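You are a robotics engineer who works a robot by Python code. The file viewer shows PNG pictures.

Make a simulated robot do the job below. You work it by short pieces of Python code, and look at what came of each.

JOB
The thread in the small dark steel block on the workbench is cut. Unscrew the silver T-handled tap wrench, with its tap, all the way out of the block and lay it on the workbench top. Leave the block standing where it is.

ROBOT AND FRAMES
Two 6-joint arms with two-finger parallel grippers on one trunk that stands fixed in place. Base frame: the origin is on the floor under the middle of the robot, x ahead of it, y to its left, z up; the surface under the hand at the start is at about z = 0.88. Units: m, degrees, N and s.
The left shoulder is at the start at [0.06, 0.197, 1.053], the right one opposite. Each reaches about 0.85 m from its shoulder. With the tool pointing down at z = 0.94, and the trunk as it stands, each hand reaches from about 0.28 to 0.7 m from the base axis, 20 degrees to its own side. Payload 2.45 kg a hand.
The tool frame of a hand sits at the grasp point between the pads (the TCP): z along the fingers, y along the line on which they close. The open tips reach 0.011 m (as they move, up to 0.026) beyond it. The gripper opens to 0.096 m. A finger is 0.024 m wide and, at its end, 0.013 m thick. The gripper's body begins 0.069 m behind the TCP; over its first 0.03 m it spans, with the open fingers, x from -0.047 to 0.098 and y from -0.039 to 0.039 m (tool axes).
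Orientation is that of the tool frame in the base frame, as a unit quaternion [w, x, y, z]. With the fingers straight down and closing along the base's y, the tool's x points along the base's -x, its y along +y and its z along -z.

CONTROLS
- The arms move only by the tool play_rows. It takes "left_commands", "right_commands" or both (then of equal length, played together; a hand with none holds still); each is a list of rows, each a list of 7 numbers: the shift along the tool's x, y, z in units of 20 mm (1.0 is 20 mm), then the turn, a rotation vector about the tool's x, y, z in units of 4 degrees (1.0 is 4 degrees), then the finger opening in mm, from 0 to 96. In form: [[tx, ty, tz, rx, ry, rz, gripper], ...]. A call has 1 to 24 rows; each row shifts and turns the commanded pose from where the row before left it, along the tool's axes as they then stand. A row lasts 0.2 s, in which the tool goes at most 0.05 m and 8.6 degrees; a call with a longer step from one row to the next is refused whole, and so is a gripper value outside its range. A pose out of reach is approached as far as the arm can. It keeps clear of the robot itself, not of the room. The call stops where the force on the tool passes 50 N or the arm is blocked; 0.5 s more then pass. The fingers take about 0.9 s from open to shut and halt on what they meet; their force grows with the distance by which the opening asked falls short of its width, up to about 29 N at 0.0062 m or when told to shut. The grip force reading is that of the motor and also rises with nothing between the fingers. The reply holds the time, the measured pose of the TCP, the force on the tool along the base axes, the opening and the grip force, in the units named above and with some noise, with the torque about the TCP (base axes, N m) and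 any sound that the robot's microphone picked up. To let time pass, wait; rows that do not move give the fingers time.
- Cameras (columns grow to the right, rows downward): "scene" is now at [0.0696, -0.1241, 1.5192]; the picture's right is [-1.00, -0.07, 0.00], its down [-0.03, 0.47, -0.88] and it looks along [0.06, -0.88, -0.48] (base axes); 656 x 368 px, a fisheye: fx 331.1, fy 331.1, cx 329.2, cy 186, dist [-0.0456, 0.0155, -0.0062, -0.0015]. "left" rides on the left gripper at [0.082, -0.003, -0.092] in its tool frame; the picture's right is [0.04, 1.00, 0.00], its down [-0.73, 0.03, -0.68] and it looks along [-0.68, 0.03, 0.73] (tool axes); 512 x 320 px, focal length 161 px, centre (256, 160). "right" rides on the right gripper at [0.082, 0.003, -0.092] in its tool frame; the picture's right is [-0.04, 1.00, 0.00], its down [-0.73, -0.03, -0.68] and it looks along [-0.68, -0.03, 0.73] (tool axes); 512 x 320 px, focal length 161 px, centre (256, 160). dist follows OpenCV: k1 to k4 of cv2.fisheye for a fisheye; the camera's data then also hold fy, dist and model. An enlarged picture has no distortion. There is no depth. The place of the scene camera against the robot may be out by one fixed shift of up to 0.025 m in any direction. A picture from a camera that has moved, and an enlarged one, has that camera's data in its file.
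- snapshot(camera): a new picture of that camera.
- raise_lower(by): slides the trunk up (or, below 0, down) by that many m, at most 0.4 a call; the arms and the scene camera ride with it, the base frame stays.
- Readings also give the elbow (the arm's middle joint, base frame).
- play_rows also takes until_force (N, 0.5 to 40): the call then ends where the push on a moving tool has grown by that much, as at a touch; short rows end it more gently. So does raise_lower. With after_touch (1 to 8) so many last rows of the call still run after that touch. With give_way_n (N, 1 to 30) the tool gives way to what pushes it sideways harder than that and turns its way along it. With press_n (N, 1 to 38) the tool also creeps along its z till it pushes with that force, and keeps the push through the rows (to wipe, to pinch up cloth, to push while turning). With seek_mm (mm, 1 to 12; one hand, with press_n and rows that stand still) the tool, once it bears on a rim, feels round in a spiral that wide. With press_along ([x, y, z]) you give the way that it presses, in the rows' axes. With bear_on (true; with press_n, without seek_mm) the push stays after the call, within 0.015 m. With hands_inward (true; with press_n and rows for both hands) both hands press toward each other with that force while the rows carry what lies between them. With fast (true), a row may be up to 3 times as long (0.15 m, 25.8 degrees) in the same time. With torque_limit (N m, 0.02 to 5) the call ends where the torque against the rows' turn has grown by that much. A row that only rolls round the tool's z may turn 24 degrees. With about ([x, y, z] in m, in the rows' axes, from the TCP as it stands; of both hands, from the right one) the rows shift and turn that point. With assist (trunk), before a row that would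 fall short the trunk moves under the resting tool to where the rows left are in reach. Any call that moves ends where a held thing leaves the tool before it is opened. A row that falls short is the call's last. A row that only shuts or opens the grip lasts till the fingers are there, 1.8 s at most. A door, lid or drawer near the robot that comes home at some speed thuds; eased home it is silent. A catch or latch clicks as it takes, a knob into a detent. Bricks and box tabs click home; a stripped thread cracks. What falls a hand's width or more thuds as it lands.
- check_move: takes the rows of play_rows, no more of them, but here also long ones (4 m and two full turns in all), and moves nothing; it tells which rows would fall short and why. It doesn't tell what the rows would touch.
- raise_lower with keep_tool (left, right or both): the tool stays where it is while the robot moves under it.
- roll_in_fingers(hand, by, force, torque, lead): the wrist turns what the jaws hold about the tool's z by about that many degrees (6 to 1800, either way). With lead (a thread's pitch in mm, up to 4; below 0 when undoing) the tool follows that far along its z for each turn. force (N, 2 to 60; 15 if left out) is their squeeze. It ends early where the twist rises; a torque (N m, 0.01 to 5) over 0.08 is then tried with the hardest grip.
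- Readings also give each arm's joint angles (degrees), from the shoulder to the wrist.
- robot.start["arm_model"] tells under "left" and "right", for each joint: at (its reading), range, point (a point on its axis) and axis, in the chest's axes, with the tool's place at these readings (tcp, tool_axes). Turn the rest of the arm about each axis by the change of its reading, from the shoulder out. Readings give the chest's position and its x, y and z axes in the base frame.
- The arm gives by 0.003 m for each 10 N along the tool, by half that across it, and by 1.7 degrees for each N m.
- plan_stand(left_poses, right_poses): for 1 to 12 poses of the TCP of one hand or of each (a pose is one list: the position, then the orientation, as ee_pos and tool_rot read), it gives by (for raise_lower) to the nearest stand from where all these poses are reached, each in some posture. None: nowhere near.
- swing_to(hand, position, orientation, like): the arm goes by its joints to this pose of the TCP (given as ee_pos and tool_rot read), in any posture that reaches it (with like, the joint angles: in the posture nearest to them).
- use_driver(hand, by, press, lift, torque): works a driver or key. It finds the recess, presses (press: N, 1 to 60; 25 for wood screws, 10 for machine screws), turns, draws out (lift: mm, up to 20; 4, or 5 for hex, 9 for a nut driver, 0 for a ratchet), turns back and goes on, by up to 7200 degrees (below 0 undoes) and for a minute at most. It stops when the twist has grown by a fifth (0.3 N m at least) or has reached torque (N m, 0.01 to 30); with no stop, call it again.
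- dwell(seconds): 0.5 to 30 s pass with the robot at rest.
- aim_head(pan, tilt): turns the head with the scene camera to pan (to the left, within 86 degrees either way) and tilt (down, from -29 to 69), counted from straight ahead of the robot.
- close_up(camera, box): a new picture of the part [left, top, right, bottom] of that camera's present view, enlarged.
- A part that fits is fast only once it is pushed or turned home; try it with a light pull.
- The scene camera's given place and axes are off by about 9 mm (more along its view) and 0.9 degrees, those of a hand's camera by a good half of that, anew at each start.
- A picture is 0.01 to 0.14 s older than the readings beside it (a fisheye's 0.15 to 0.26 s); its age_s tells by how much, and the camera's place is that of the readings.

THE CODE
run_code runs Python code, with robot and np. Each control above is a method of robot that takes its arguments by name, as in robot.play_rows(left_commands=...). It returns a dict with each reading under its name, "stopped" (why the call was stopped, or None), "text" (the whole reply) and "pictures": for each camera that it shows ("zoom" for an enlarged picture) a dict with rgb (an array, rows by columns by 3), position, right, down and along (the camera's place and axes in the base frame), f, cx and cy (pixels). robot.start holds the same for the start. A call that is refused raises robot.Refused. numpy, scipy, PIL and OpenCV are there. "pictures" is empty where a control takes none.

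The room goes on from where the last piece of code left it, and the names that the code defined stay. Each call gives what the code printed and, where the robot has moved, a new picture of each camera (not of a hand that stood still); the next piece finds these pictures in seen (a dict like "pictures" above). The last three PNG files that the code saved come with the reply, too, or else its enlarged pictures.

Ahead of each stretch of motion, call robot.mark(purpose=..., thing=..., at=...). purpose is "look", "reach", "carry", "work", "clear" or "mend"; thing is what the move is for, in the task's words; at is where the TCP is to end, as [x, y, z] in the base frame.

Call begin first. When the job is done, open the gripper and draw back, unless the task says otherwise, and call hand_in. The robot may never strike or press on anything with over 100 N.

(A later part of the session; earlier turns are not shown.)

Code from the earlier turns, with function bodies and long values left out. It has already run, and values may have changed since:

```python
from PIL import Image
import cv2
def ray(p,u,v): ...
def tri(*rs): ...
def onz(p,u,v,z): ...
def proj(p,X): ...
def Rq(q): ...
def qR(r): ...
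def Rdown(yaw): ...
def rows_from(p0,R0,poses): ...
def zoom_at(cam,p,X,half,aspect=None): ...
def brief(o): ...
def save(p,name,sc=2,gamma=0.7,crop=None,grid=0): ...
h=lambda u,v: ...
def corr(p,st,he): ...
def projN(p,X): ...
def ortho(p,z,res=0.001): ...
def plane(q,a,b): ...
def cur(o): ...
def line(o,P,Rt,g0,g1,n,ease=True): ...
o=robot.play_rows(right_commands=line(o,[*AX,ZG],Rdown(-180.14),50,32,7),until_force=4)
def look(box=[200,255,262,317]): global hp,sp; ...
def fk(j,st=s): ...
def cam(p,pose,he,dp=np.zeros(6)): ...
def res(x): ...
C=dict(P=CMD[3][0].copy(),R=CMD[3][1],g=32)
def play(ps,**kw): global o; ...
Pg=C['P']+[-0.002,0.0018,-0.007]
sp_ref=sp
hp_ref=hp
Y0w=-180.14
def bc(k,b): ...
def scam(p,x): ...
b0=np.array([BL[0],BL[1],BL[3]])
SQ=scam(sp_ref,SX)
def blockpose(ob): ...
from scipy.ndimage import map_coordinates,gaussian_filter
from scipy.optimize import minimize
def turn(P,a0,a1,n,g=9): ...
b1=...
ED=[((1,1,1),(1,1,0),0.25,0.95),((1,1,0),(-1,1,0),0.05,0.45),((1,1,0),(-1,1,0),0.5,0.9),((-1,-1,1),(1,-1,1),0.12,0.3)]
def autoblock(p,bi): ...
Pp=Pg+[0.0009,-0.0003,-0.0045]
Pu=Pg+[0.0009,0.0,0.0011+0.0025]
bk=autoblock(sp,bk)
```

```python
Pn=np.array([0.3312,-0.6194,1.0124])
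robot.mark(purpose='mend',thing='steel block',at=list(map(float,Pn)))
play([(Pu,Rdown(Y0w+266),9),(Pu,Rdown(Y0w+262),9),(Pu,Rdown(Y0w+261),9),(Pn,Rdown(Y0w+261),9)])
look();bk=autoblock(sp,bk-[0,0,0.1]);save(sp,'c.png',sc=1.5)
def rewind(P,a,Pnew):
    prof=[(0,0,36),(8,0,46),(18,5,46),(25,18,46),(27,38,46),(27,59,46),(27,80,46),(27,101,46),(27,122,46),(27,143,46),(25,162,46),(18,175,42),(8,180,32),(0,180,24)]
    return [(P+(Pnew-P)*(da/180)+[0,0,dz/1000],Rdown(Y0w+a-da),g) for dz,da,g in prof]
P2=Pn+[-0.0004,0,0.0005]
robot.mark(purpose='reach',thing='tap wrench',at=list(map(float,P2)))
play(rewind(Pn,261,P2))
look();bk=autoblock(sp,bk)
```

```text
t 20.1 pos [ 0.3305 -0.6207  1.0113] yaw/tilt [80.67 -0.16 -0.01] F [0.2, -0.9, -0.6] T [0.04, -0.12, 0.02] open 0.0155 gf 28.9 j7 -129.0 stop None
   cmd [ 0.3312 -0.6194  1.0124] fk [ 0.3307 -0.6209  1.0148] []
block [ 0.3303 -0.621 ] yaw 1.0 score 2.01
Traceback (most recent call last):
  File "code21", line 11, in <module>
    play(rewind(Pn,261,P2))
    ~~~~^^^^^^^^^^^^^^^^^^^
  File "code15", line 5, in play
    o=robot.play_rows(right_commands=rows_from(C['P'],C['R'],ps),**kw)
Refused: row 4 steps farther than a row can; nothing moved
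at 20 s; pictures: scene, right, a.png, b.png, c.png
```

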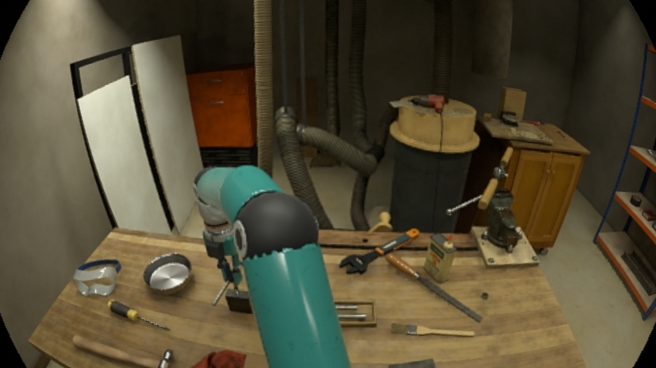

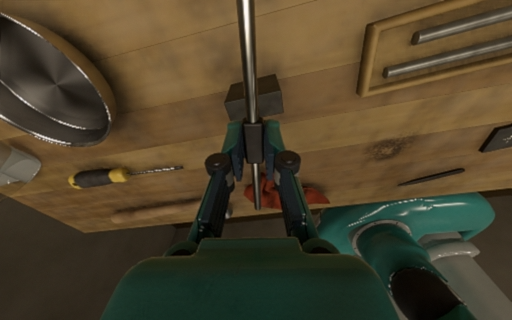

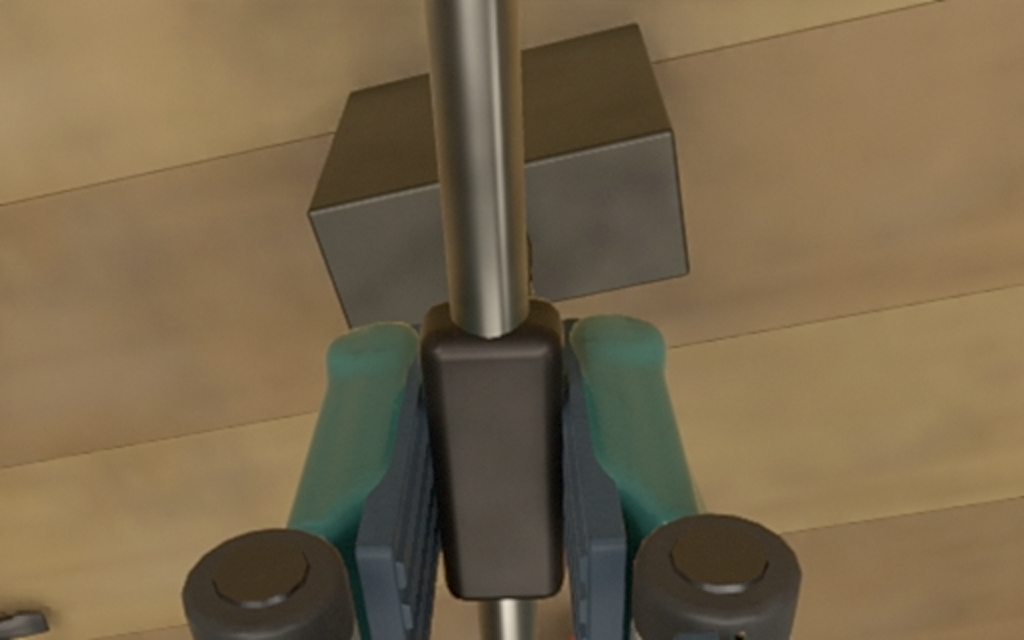

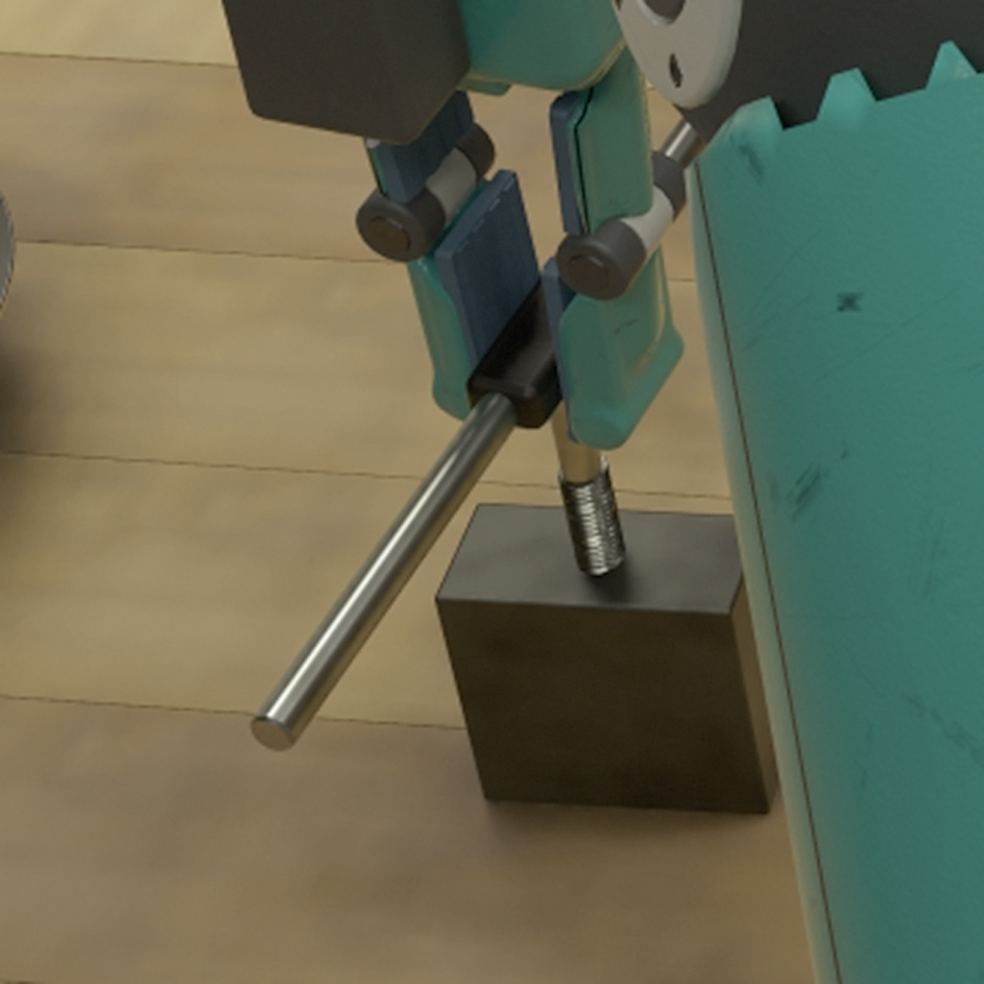

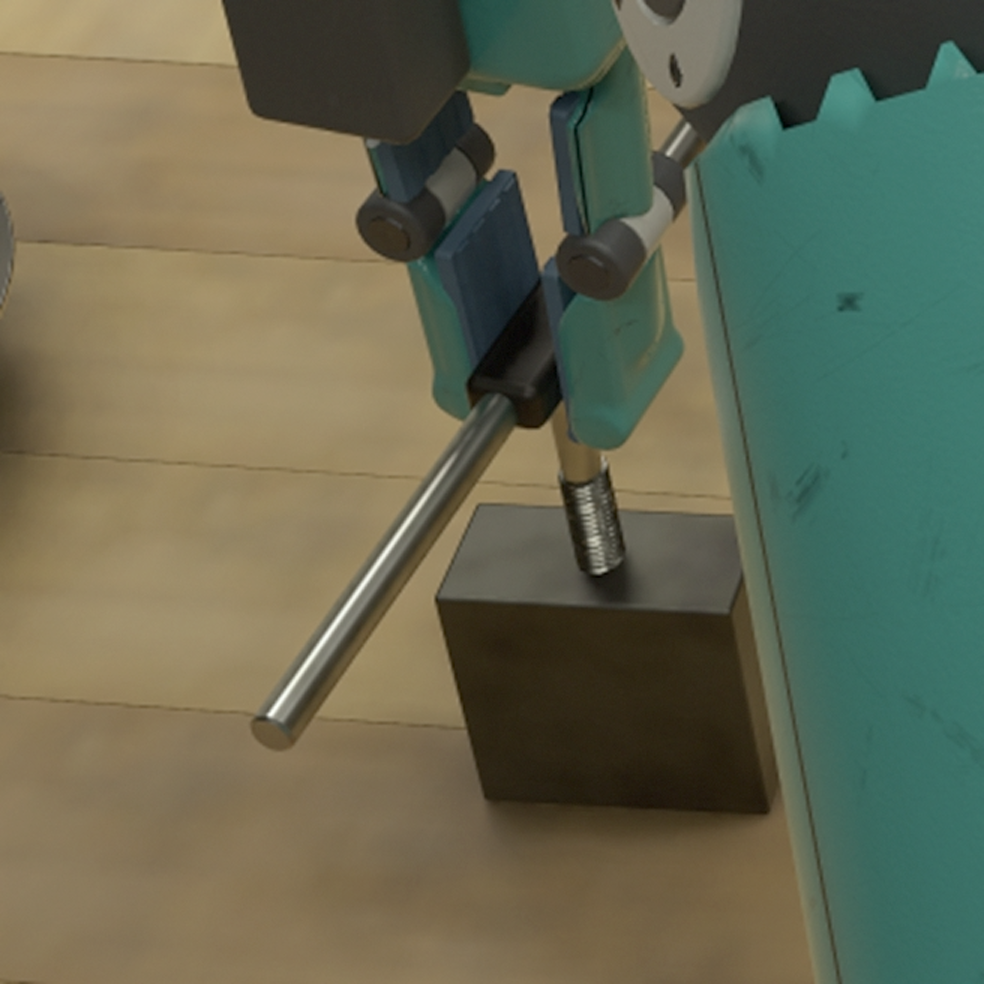

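```python
def rewind(P,a,Pnew):
    prof=[(0,0,36),(8,0,46),(19,5,46),(27,13,46)]+[(27,13+22*i,46) for i in range(1,8)]+[(19,175,42),(8,180,32),(0,180,24)]
    return [(P+(Pnew-P)*(da/180)+[0,0,dz/1000],Rdown(Y0w+a-da),g) for dz,da,g in prof]
P2=np.array([0.3306,-0.6205,1.0135])
robot.mark(purpose='reach',thing='tap wrench',at=list(map(float,P2)))
play(rewind(Pn,261,P2))
look();bk=autoblock(sp,bk)
Image.fromarray(np.hstack([cv2.resize(x['rgb'][100:320,170:340],None,fx=4,fy=4,interpolation=cv2.INTER_CUBIC) for x in(hp_ref,hp)])).save('c.png')
```

```text
t 23.8 pos [ 0.3298 -0.621   1.0124] yaw/tilt [-99.17   0.    -0.  ] F [0.3, 0.2, -1.1] T [-0.02, -0.01, 0.01] open 0.0236 gf 0.0 j7 50.8 stop None
   cmd [ 0.3306 -0.6205  1.0135] fk [ 0.33   -0.6209  1.0147] []
block [ 0.3303 -0.621 ] yaw 1.0 score 2.05
at 24 s; pictures: scene, right, a.png, b.png, c.png
```

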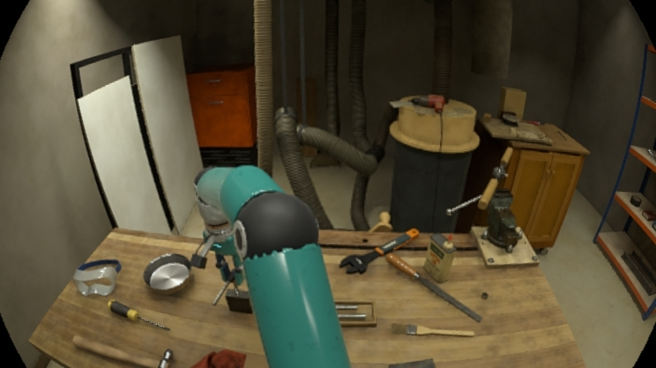

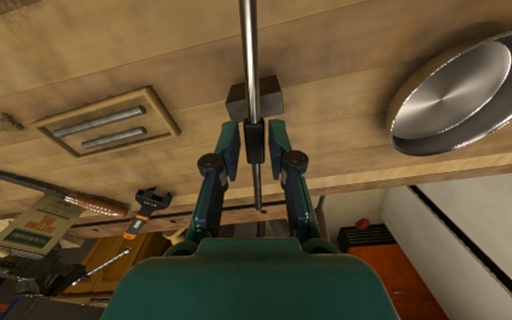

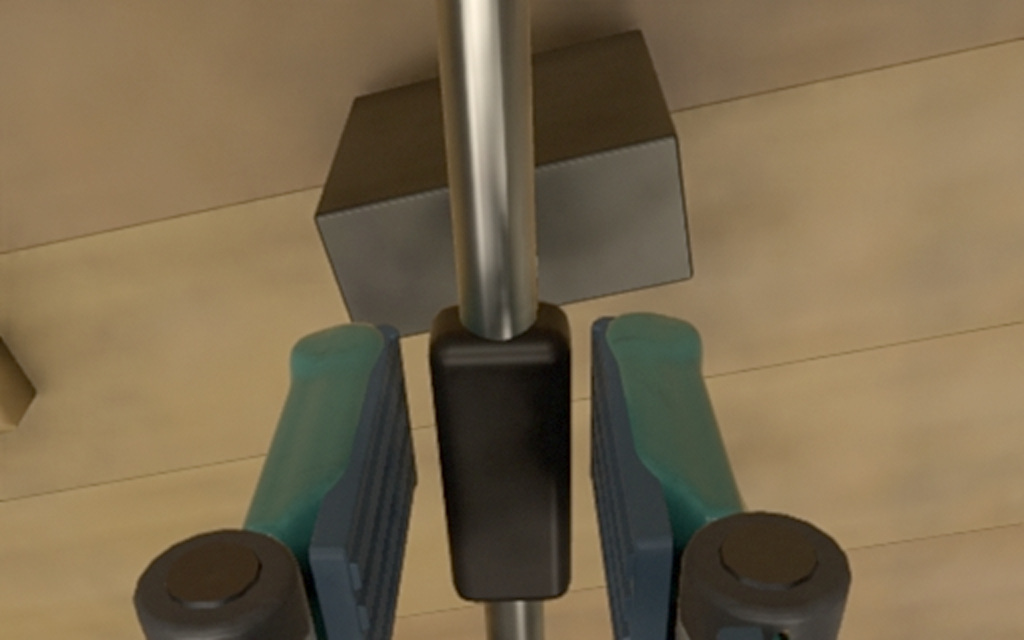

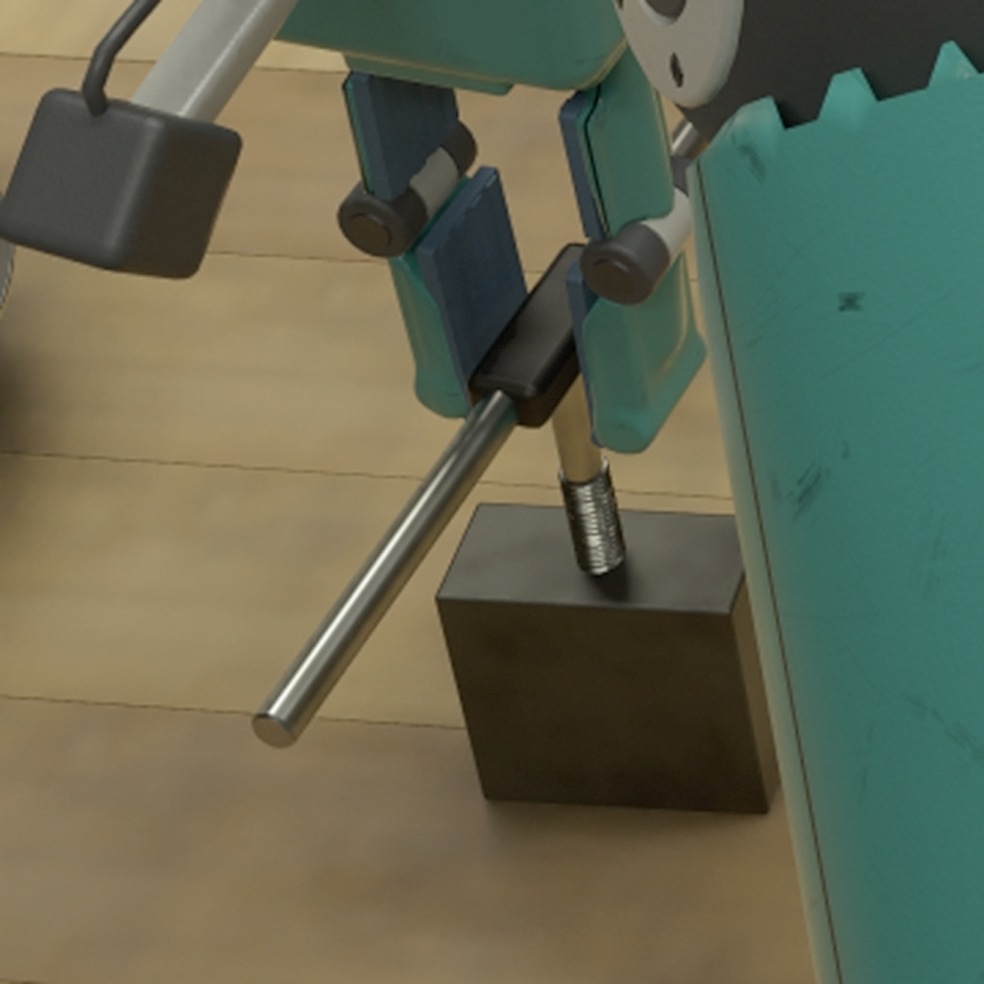

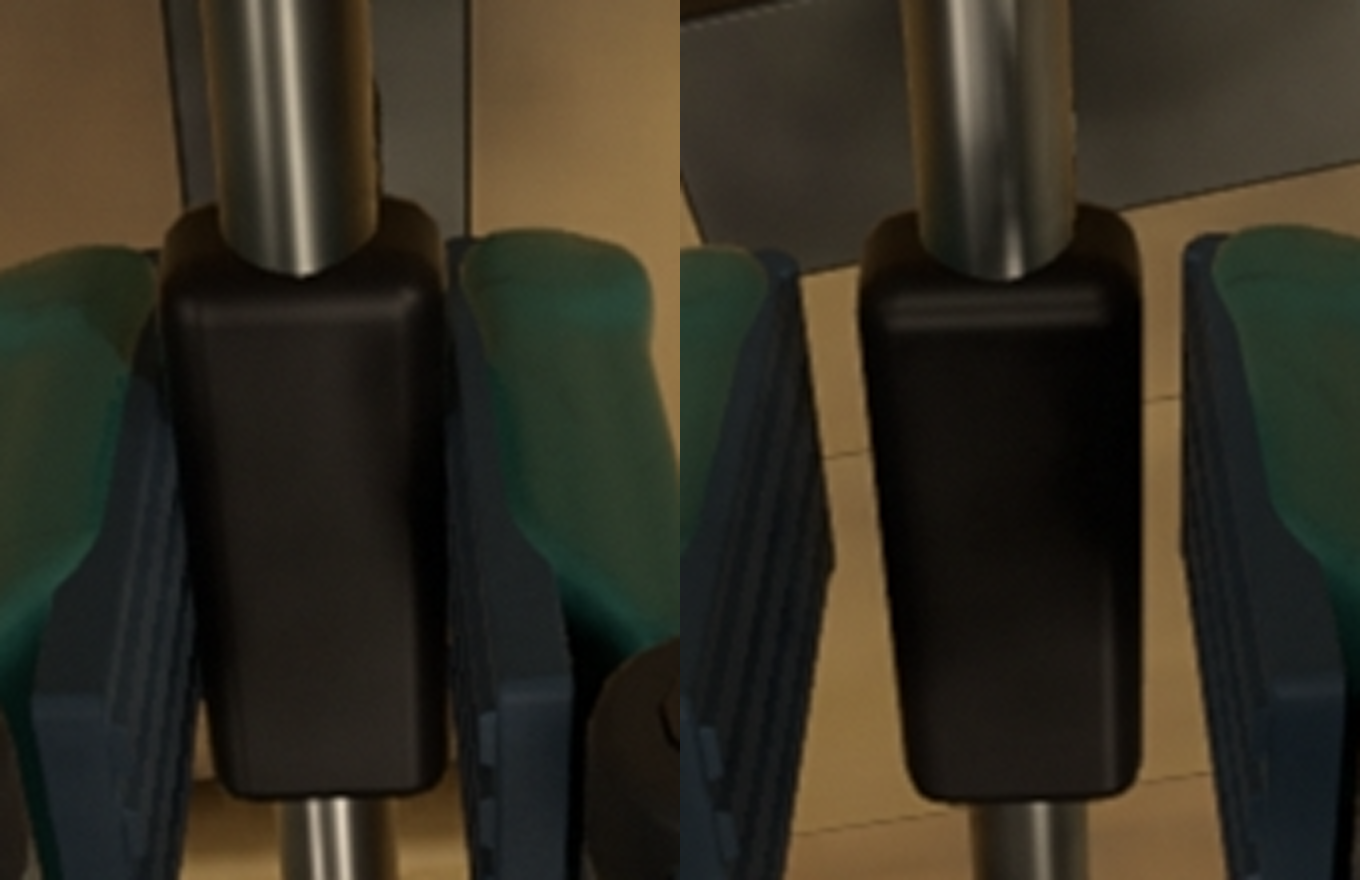

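```python
def stroke(P,a0=81,a1=261,press=0.0055,pull=0.0018):
    global bk
    robot.mark(purpose='work',thing='tap wrench',at=list(map(float,P)))
    r0=Rdown(Y0w+a0);r1=Rdown(Y0w+a1)
    Pd=P+[0,-0.0003,-press]
    st=np.array([4,9]+[12.83]*12+[9,4.]);an=a0+(a1-a0)*np.cumsum(st)/st.sum()
    Pu=P+[0,0,0.00075+pull]
    ps=[(P,r0,19),(P,r0,9),((P+Pd)/2,r0,9),(Pd,r0,9)]+[(Pd,Rdown(Y0w+a),9) for a in an]+[((Pd+Pu)/2,r1,9)]+[(Pu,r1,9)]*3
    play(ps);look();bk=autoblock(sp,bk)
P2=P2+[0.0006,0,0]
stroke(P2)
```

```text
t 29.2 pos [ 0.3302 -0.6224  1.0137] yaw/tilt [80.83 -0.01  0.16] F [-0.1, 0.4, -4.2] T [-0.06, -0.01, 0.0] open 0.0153 gf 28.7 j7 -129.3 stop None
   cmd [ 0.3312 -0.6205  1.0161] fk [ 0.3316 -0.6211  1.0155] []
block [ 0.3309 -0.6205] yaw 0.4 score 1.96
at 29 s; pictures: scene, right, a.png, b.png
```

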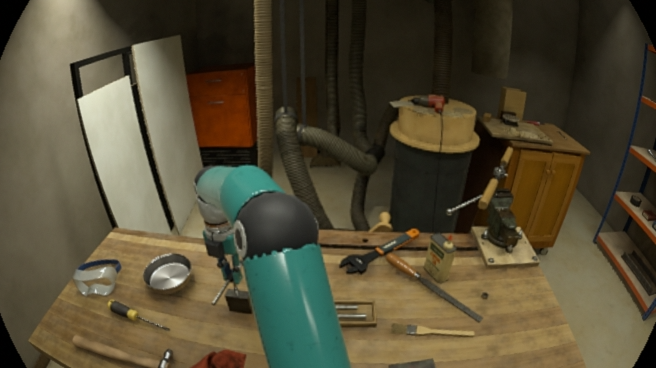

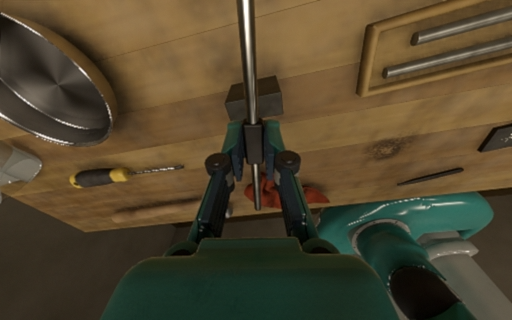

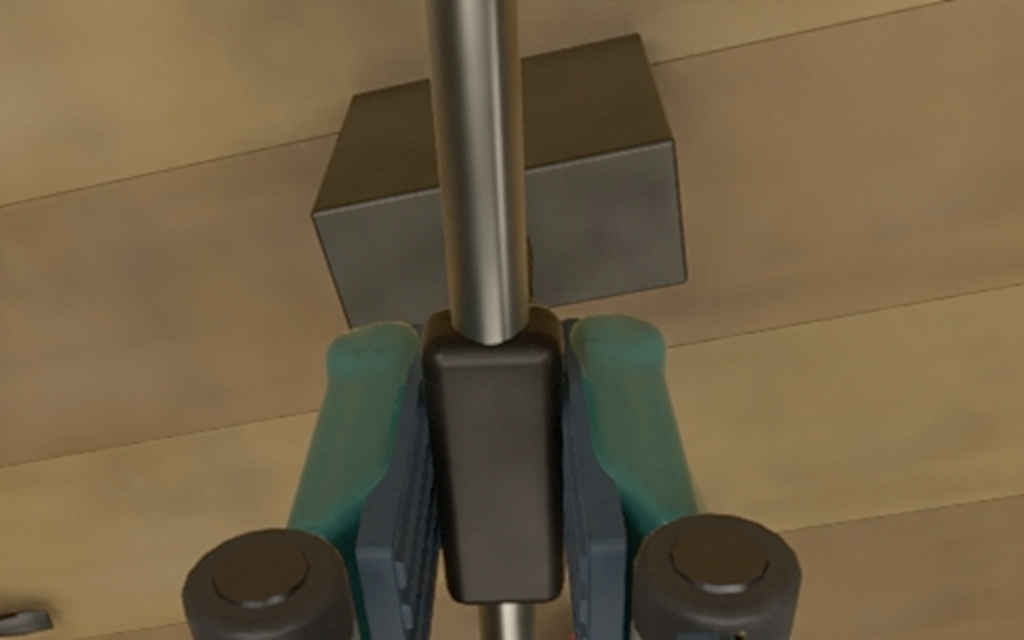

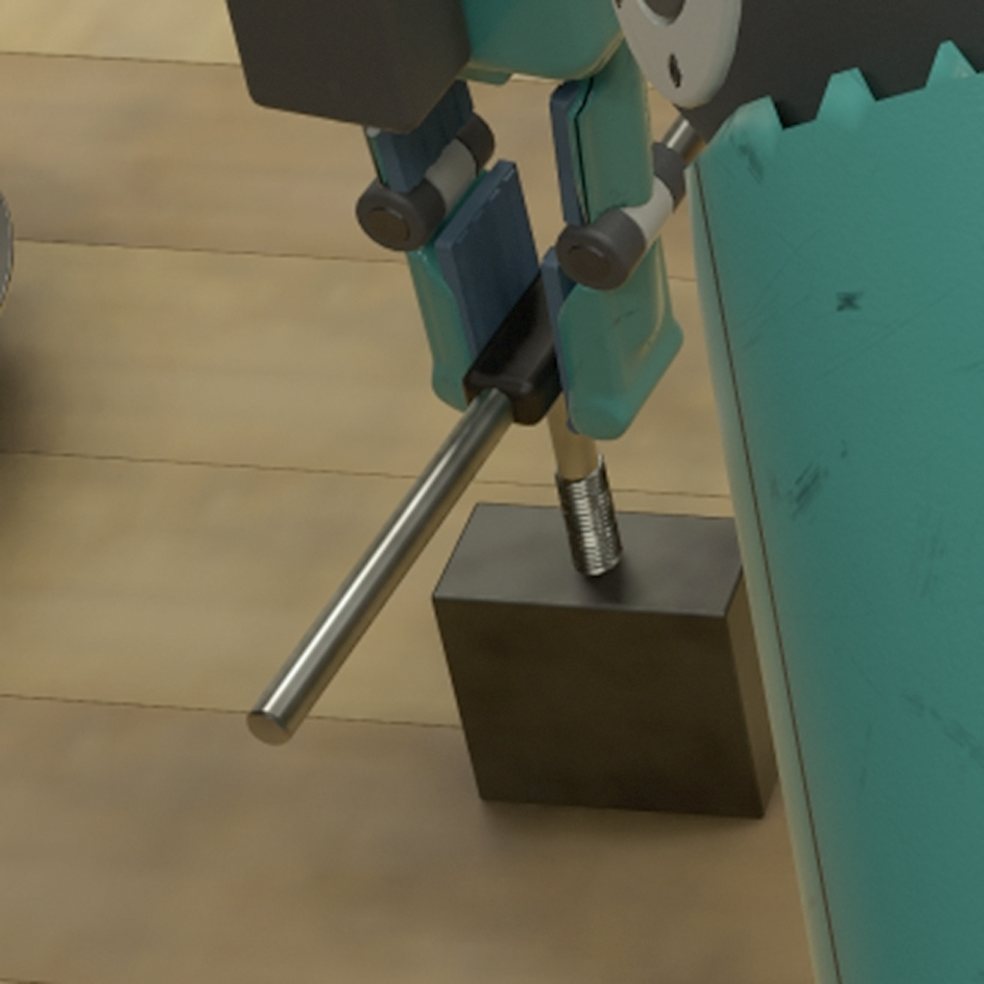

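```python
hist=[sp_ref,sp]
def cycle(P):
    global bk
    Pn=P+[0,0,0.0004]
    Pnew=np.array([bk[0]+0.0006,bk[1]+0.0002,P[2]+0.00075])
    robot.mark(purpose='reach',thing='tap wrench',at=list(map(float,Pnew)))
    play([(Pn,C['R'],9)]+rewind(Pn,261,Pnew))
    look();b=autoblock(sp,bk);save(hp,'c.png')
    # body must lie between the pads as before
    T=hp_open['rgb'][140:310,200:300];m=cv2.matchTemplate(hp['rgb'][120:320,170:330],T,cv2.TM_CCOEFF_NORMED)
    _,mx,_,loc=cv2.minMaxLoc(m);print('match',round(mx,2),loc[0]-30,loc[1]-20)
    if o['stopped'] or mx<0.8 or abs(loc[0]-30)>9 or abs(loc[1]-20)>7 or np.linalg.norm(b[:2]-bk[:2])>0.0015:
        print('CHECK');return Pnew
    bk=b;stroke(Pnew);hist.append(sp)
    return Pnew
hp_open=dict(rgb=np.array(Image.open('c.png'))[:,680:])
tmp=np.zeros((320,512,3),np.uint8);tmp[100:320,170:340]=cv2.resize(hp_open['rgb'],(170,220),interpolation=cv2.INTER_AREA);hp_open=dict(rgb=tmp)
P2=cycle(P2)
```

```text
t 33.1 pos [ 0.3304 -0.621   1.0128] yaw/tilt [-99.33   0.07   0.09] F [-0.3, 0.2, 0.6] T [0.01, 0.02, 0.04] open 0.0241 gf 0.0 j7 50.9 stop None
   cmd [ 0.3315 -0.6203  1.0143] fk [ 0.3307 -0.6211  1.015 ] []
block [ 0.3308 -0.62  ] yaw -0.1 score 2.05
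match 0.9 -3 -2
t 38.4 pos [ 0.3314 -0.6217  1.0131] yaw/tilt [80.59  0.15  0.17] F [-0.7, 0.8, -5.6] T [-0.01, 0.02, -0.02] open 0.0157 gf 18.8 j7 -128.9 stop None
   cmd [ 0.3315 -0.6203  1.0168] fk [ 0.3314 -0.6213  1.0154] []
block [ 0.3309 -0.6205] yaw 0.8 score 1.9
at 38 s; pictures: scene, c.png, a.png, b.png
```

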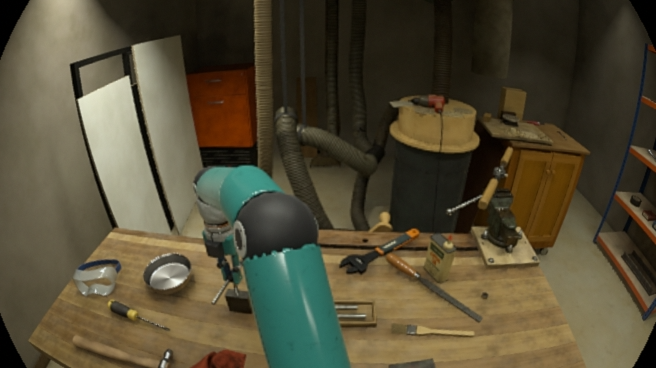

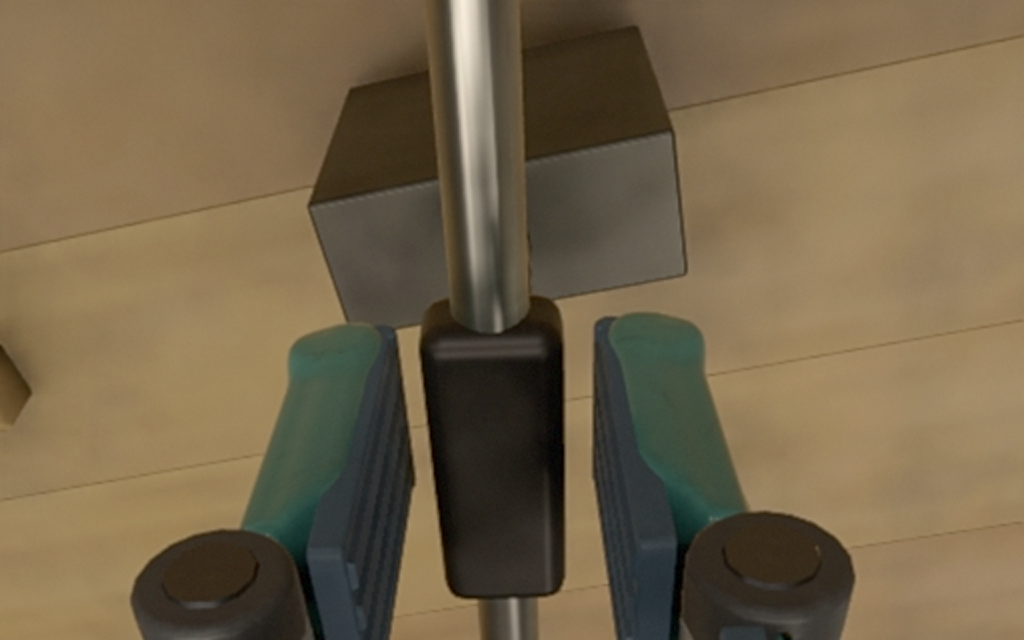

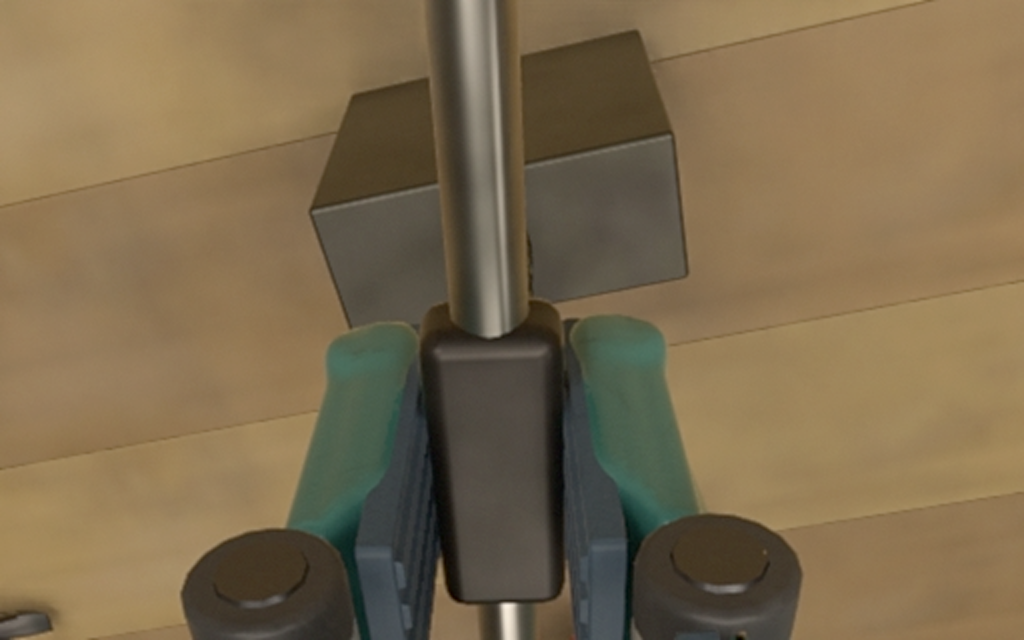

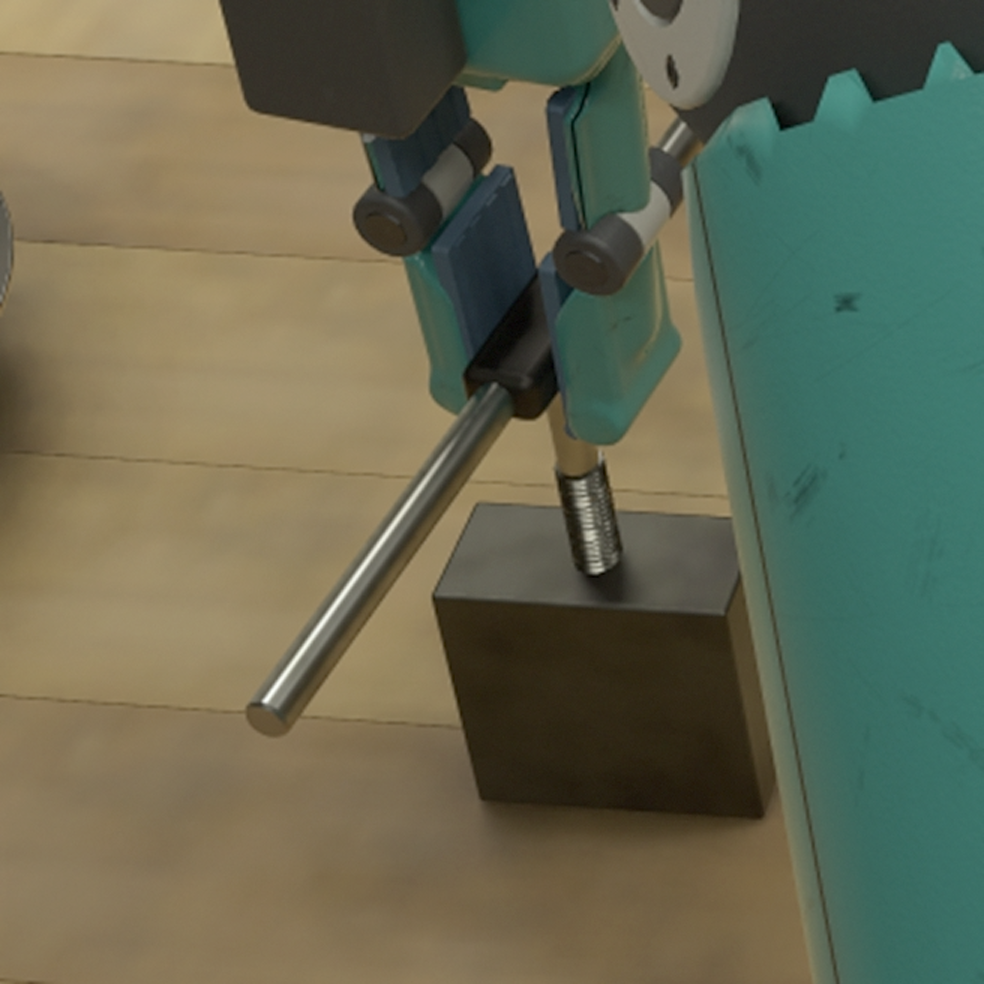

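```python
def stroke(P,a0=81,a1=261,press=0.0055,pull=0.0018):
    global bk
    robot.mark(purpose='work',thing='tap wrench',at=list(map(float,P)))
    r0=Rdown(Y0w+a0);r1=Rdown(Y0w+a1)
    Pd=P+[0,-0.0003,-press]
    st=np.array([4,9]+[12.83]*12+[9,4.]);an=a0+(a1-a0)*np.cumsum(st)/st.sum()
    Pu=P+[0,0,0.00075+pull]
    ps=[(P,r0,19),(P,r0,0),((P+Pd)/2,r0,0),(Pd,r0,0)]+[(Pd,Rdown(Y0w+a),0) for a in an]+[((Pd+Pu)/2,r1,0)]+[(Pu,r1,0)]*3
    play(ps);look();bk=autoblock(sp,bk)
def cycle(P):
    global bk
    Pn=P+[0,0,0.0002]
    Pnew=np.array([bk[0]+0.0006,bk[1]+0.0002,P[2]+0.00075])
    robot.mark(purpose='reach',thing='tap wrench',at=list(map(float,Pnew)))
    play([(Pn,C['R'],C['g'])]+rewind(Pn,261,Pnew))
    look();b=autoblock(sp,bk);save(hp,'c.png')
    T=hp_open['rgb'][140:310,200:300];m=cv2.matchTemplate(hp['rgb'][120:320,170:330],T,cv2.TM_CCOEFF_NORMED)
    _,mx,_,loc=cv2.minMaxLoc(m);print('match',round(mx,2),loc[0]-30,loc[1]-20)
    if o['stopped'] or mx<0.8 or abs(loc[0]-30)>9 or abs(loc[1]-20)>7 or np.linalg.norm(b[:2]-bk[:2])>0.0015:
        print('CHECK');return Pnew,False
    bk=b;stroke(Pnew);hist.append(sp)
    return Pnew,(not o['stopped']) and o['right_ft_force'][2]<-3.8 and abs(np.degrees(bk[2]))<8
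for i in range(2):
    P2,ok=cycle(P2)
    if not ok: break
def strip():
    Image.fromarray(np.hstack([cv2.resize((255*(x['rgb'][285:405,360:435]/255.)**0.7).astype(np.uint8),None,fx=4,fy=4,interpolation=cv2.INTER_CUBIC) for x in hist[:1]+hist[1:][-4:]])).save('c.png')
strip()
```

```text
t 42.2 pos [ 0.3312 -0.6216  1.013 ] yaw/tilt [-99.49  -0.09   0.07] F [0.5, -0.5, -0.3] T [0.0, 0.02, 0.0] open 0.0237 gf 0.1 j7 51.0 stop None
   cmd [ 0.3315 -0.6203  1.015 ] fk [ 0.3302 -0.6217  1.0157] []
block [ 0.3312 -0.6203] yaw 0.3 score 2.05
match 0.96 1 -3
t 47.5 pos [ 0.3321 -0.6205  1.013 ] yaw/tilt [80.35 -0.26  0.22] F [1.4, 0.6, -4.7] T [0.01, -0.05, -0.02] open 0.0155 gf 28.6 j7 -128.9 stop None
   cmd [ 0.3315 -0.6203  1.0176] fk [ 0.3313 -0.6203  1.0157] []
block [ 0.3309 -0.6208] yaw 0.4 score 1.97
t 51.4 pos [ 0.3316 -0.6206  1.0132] yaw/tilt [-99.66   0.    -0.  ] F [0.3, 0.5, 0.5] T [0.02, 0.03, -0.02] open 0.0244 gf 0.0 j7 51.3 stop None
   cmd [ 0.3315 -0.6206  1.0158] fk [ 0.331  -0.6205  1.0164] []
block [ 0.3309 -0.6206] yaw 0.1 score 2.06
match 0.93 -2 3
t 56.7 pos [ 0.3309 -0.6195  1.0151] yaw/tilt [80.76 -0.15 -0.17] F [1.0, -1.3, -5.8] T [-0.06, -0.05, -0.01] open 0.0156 gf 28.8 j7 -129.0 stop None
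   cmd [ 0.3315 -0.6206  1.0183] fk [ 0.3308 -0.6209  1.0175] []
block [ 0.3307 -0.6209] yaw 0.4 score 1.98
at 57 s; pictures: scene, a.png, b.png, c.png
```

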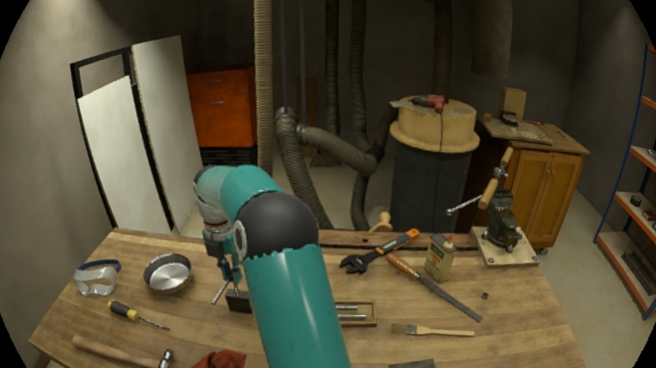

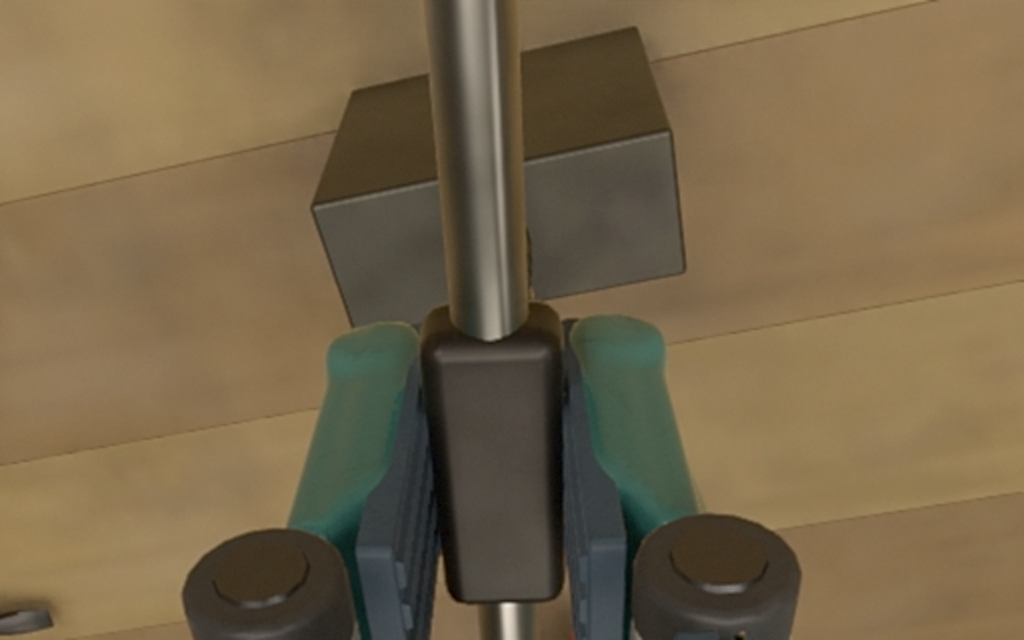

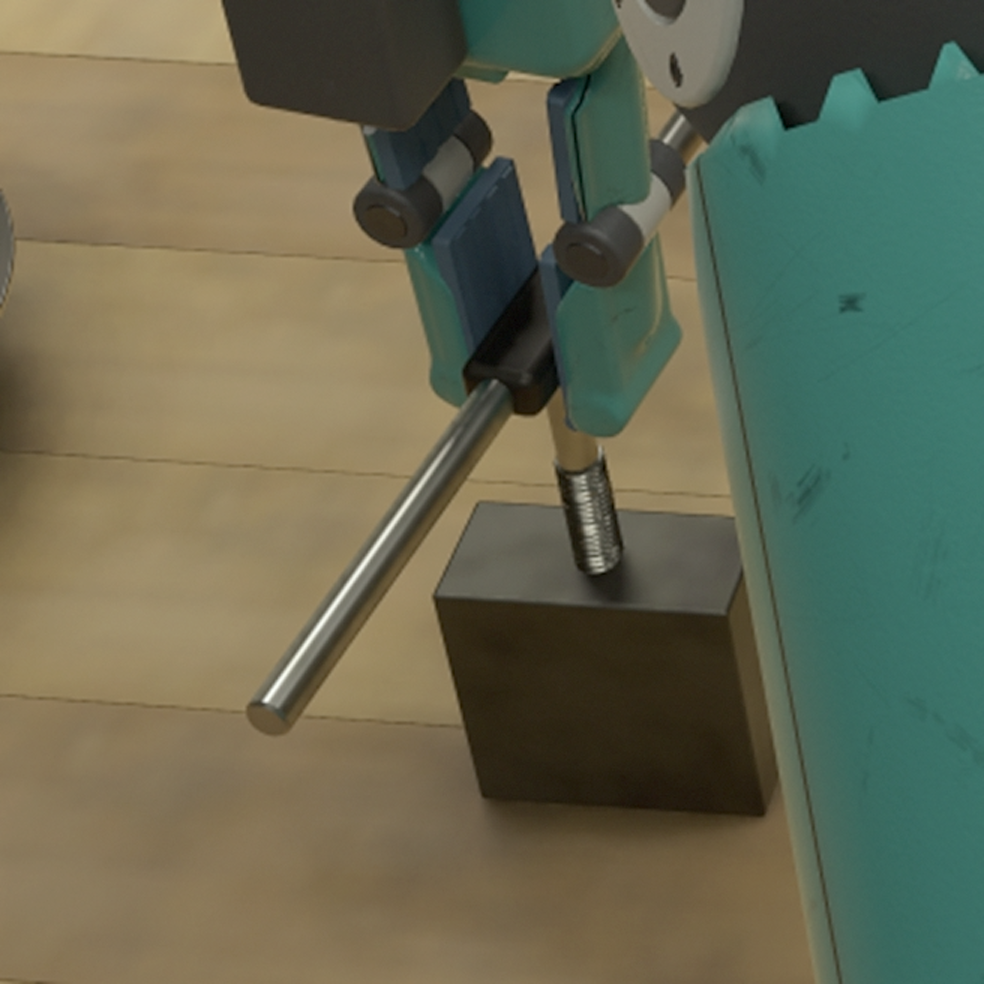

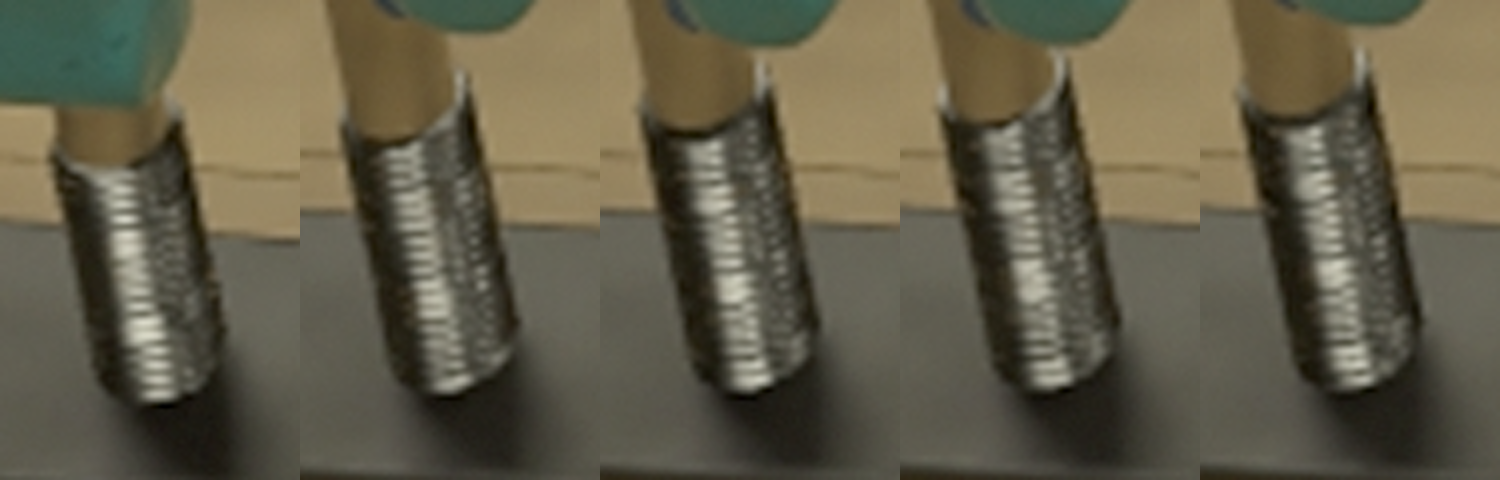

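```python
for i in range(3):
    P2,ok=cycle(P2)
    if not ok: break
strip()
```

```text
t 60.7 pos [ 0.3309 -0.6195  1.0149] yaw/tilt [-99.49   0.32   0.03] F [0.7, -0.6, 0.7] T [0.0, -0.04, 0.02] open 0.0241 gf 0.0 j7 51.4 stop None
   cmd [ 0.3313 -0.6207  1.0165] fk [ 0.3311 -0.6208  1.0166] []
block [ 0.3306 -0.6205] yaw 0.4 score 2.02
match 0.89 -3 2
t 66.5 pos [ 0.331  -0.6225  1.0165] yaw/tilt [80.59 -0.07 -0.09] F [-0.3, -0.1, -7.4] T [0.01, 0.0, -0.02] open 0.0157 gf 29.1 j7 -128.9 stop None
   cmd [ 0.3313 -0.6207  1.0191] fk [ 0.3315 -0.6211  1.0183] []
block [ 0.3309 -0.6206] yaw 0.8 score 1.97
t 70.5 pos [ 0.3303 -0.6225  1.0157] yaw/tilt [-99.33   0.    -0.  ] F [0.6, 0.0, 0.2] T [-0.03, 0.0, -0.03] open 0.0236 gf 0.1 j7 50.8 stop None
   cmd [ 0.3315 -0.6204  1.0173] fk [ 0.3303 -0.622   1.0191] []
block [ 0.3314 -0.6208] yaw 0.6 score 2.03
match 0.95 1 -6
t 75.8 pos [ 0.3305 -0.622   1.0163] yaw/tilt [80.51  0.06  0.25] F [0.4, 1.8, -2.2] T [0.16, -0.15, 0.0] open 0.0158 gf 28.5 j7 -129.1 stop None
   cmd [ 0.3315 -0.6204  1.0198] fk [ 0.3316 -0.6209  1.0192] []
block [ 0.3309 -0.6212] yaw 1.7 score 1.96
at 76 s; pictures: scene, a.png, b.png, c.png
```

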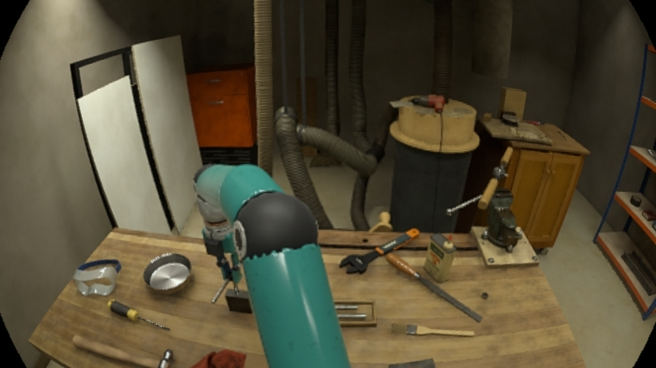

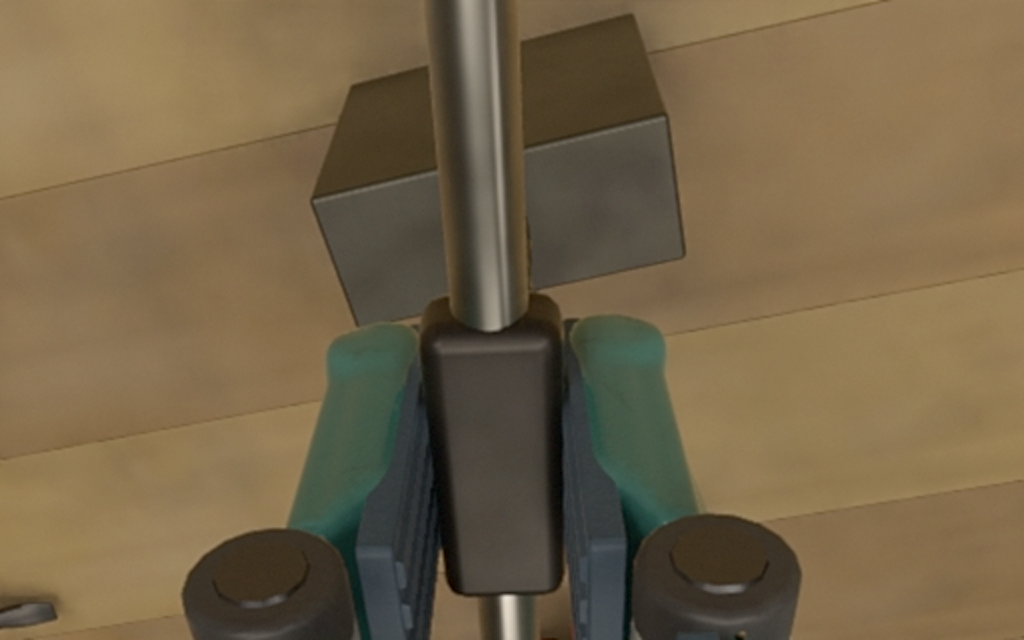

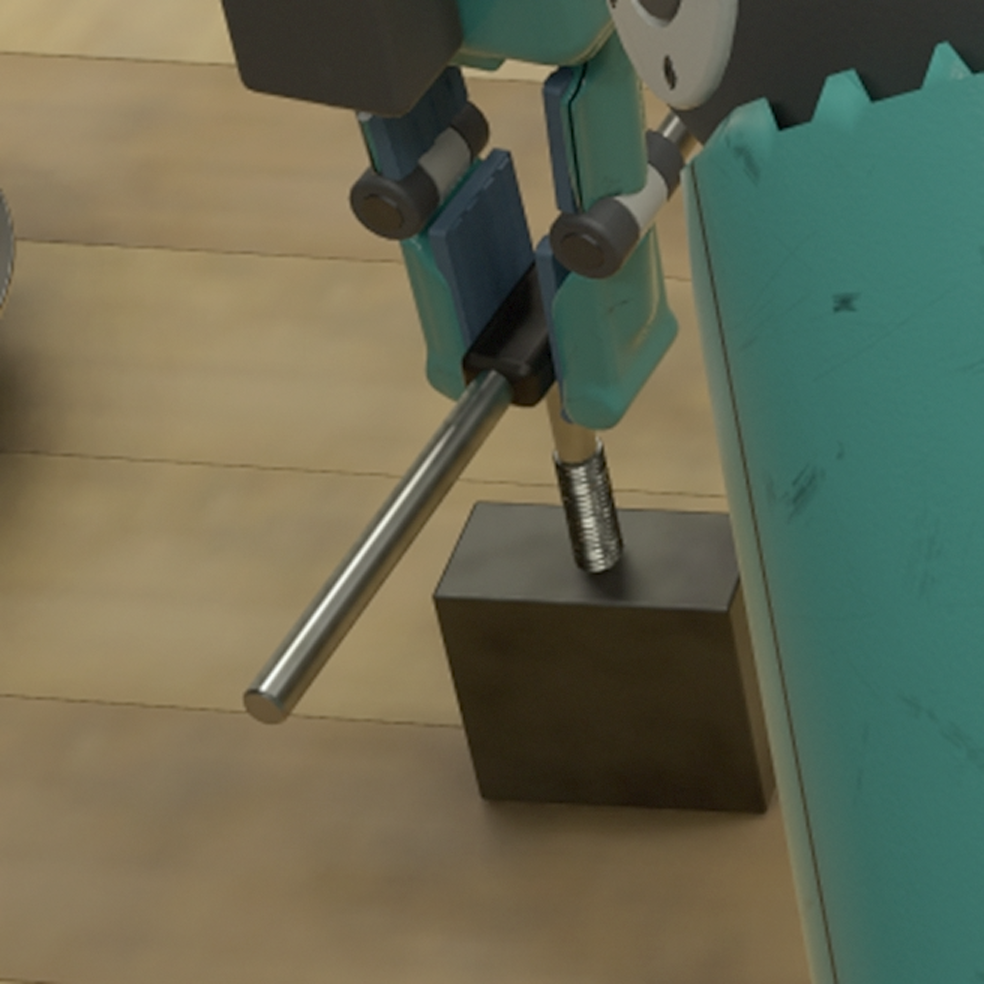

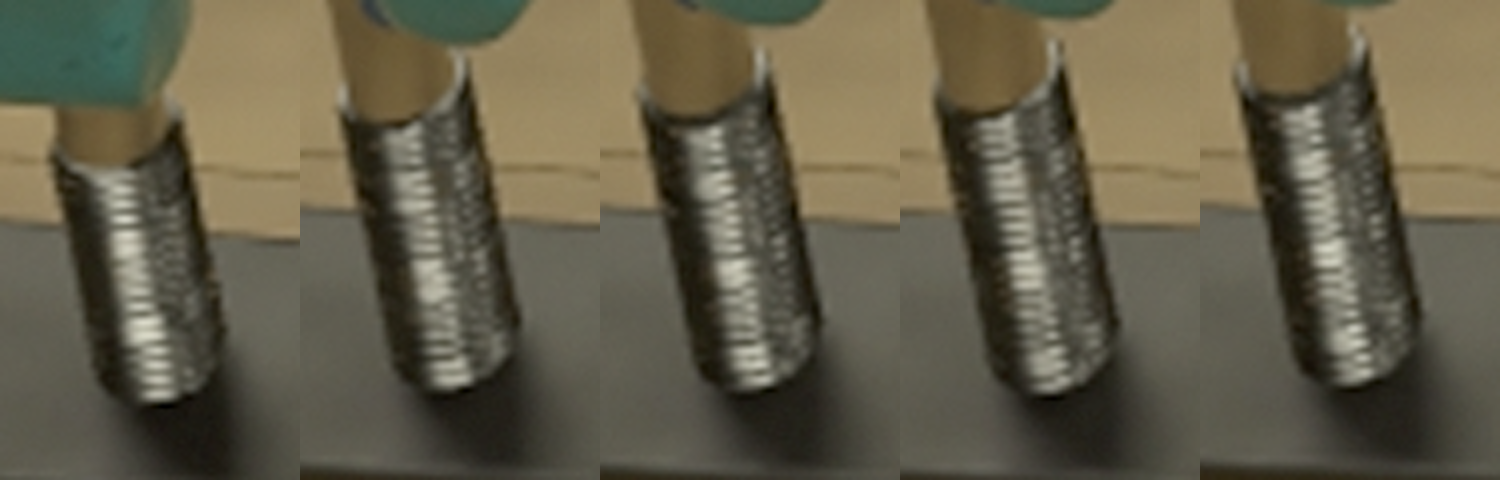

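```python
Pu=C['P']+[0,0,0.003]
robot.mark(purpose='work',thing='tap wrench',at=list(map(float,Pu)))
play([(Pu,C['R'],0)]*4);look();bk=autoblock(sp,bk);hist.append(sp);strip()
```

```text
t 76.7 pos [ 0.3315 -0.6223  1.0182] yaw/tilt [80.51  0.24  0.1 ] F [0.3, 0.5, -8.3] T [0.03, -0.01, 0.02] open 0.0158 gf 28.4 j7 -128.7 stop None
   cmd [ 0.3315 -0.6204  1.0228] fk [ 0.3319 -0.6209  1.0198] []
block [ 0.3314 -0.6227] yaw 2.8 score 1.74
at 77 s; pictures: scene, a.png, b.png, c.png
```

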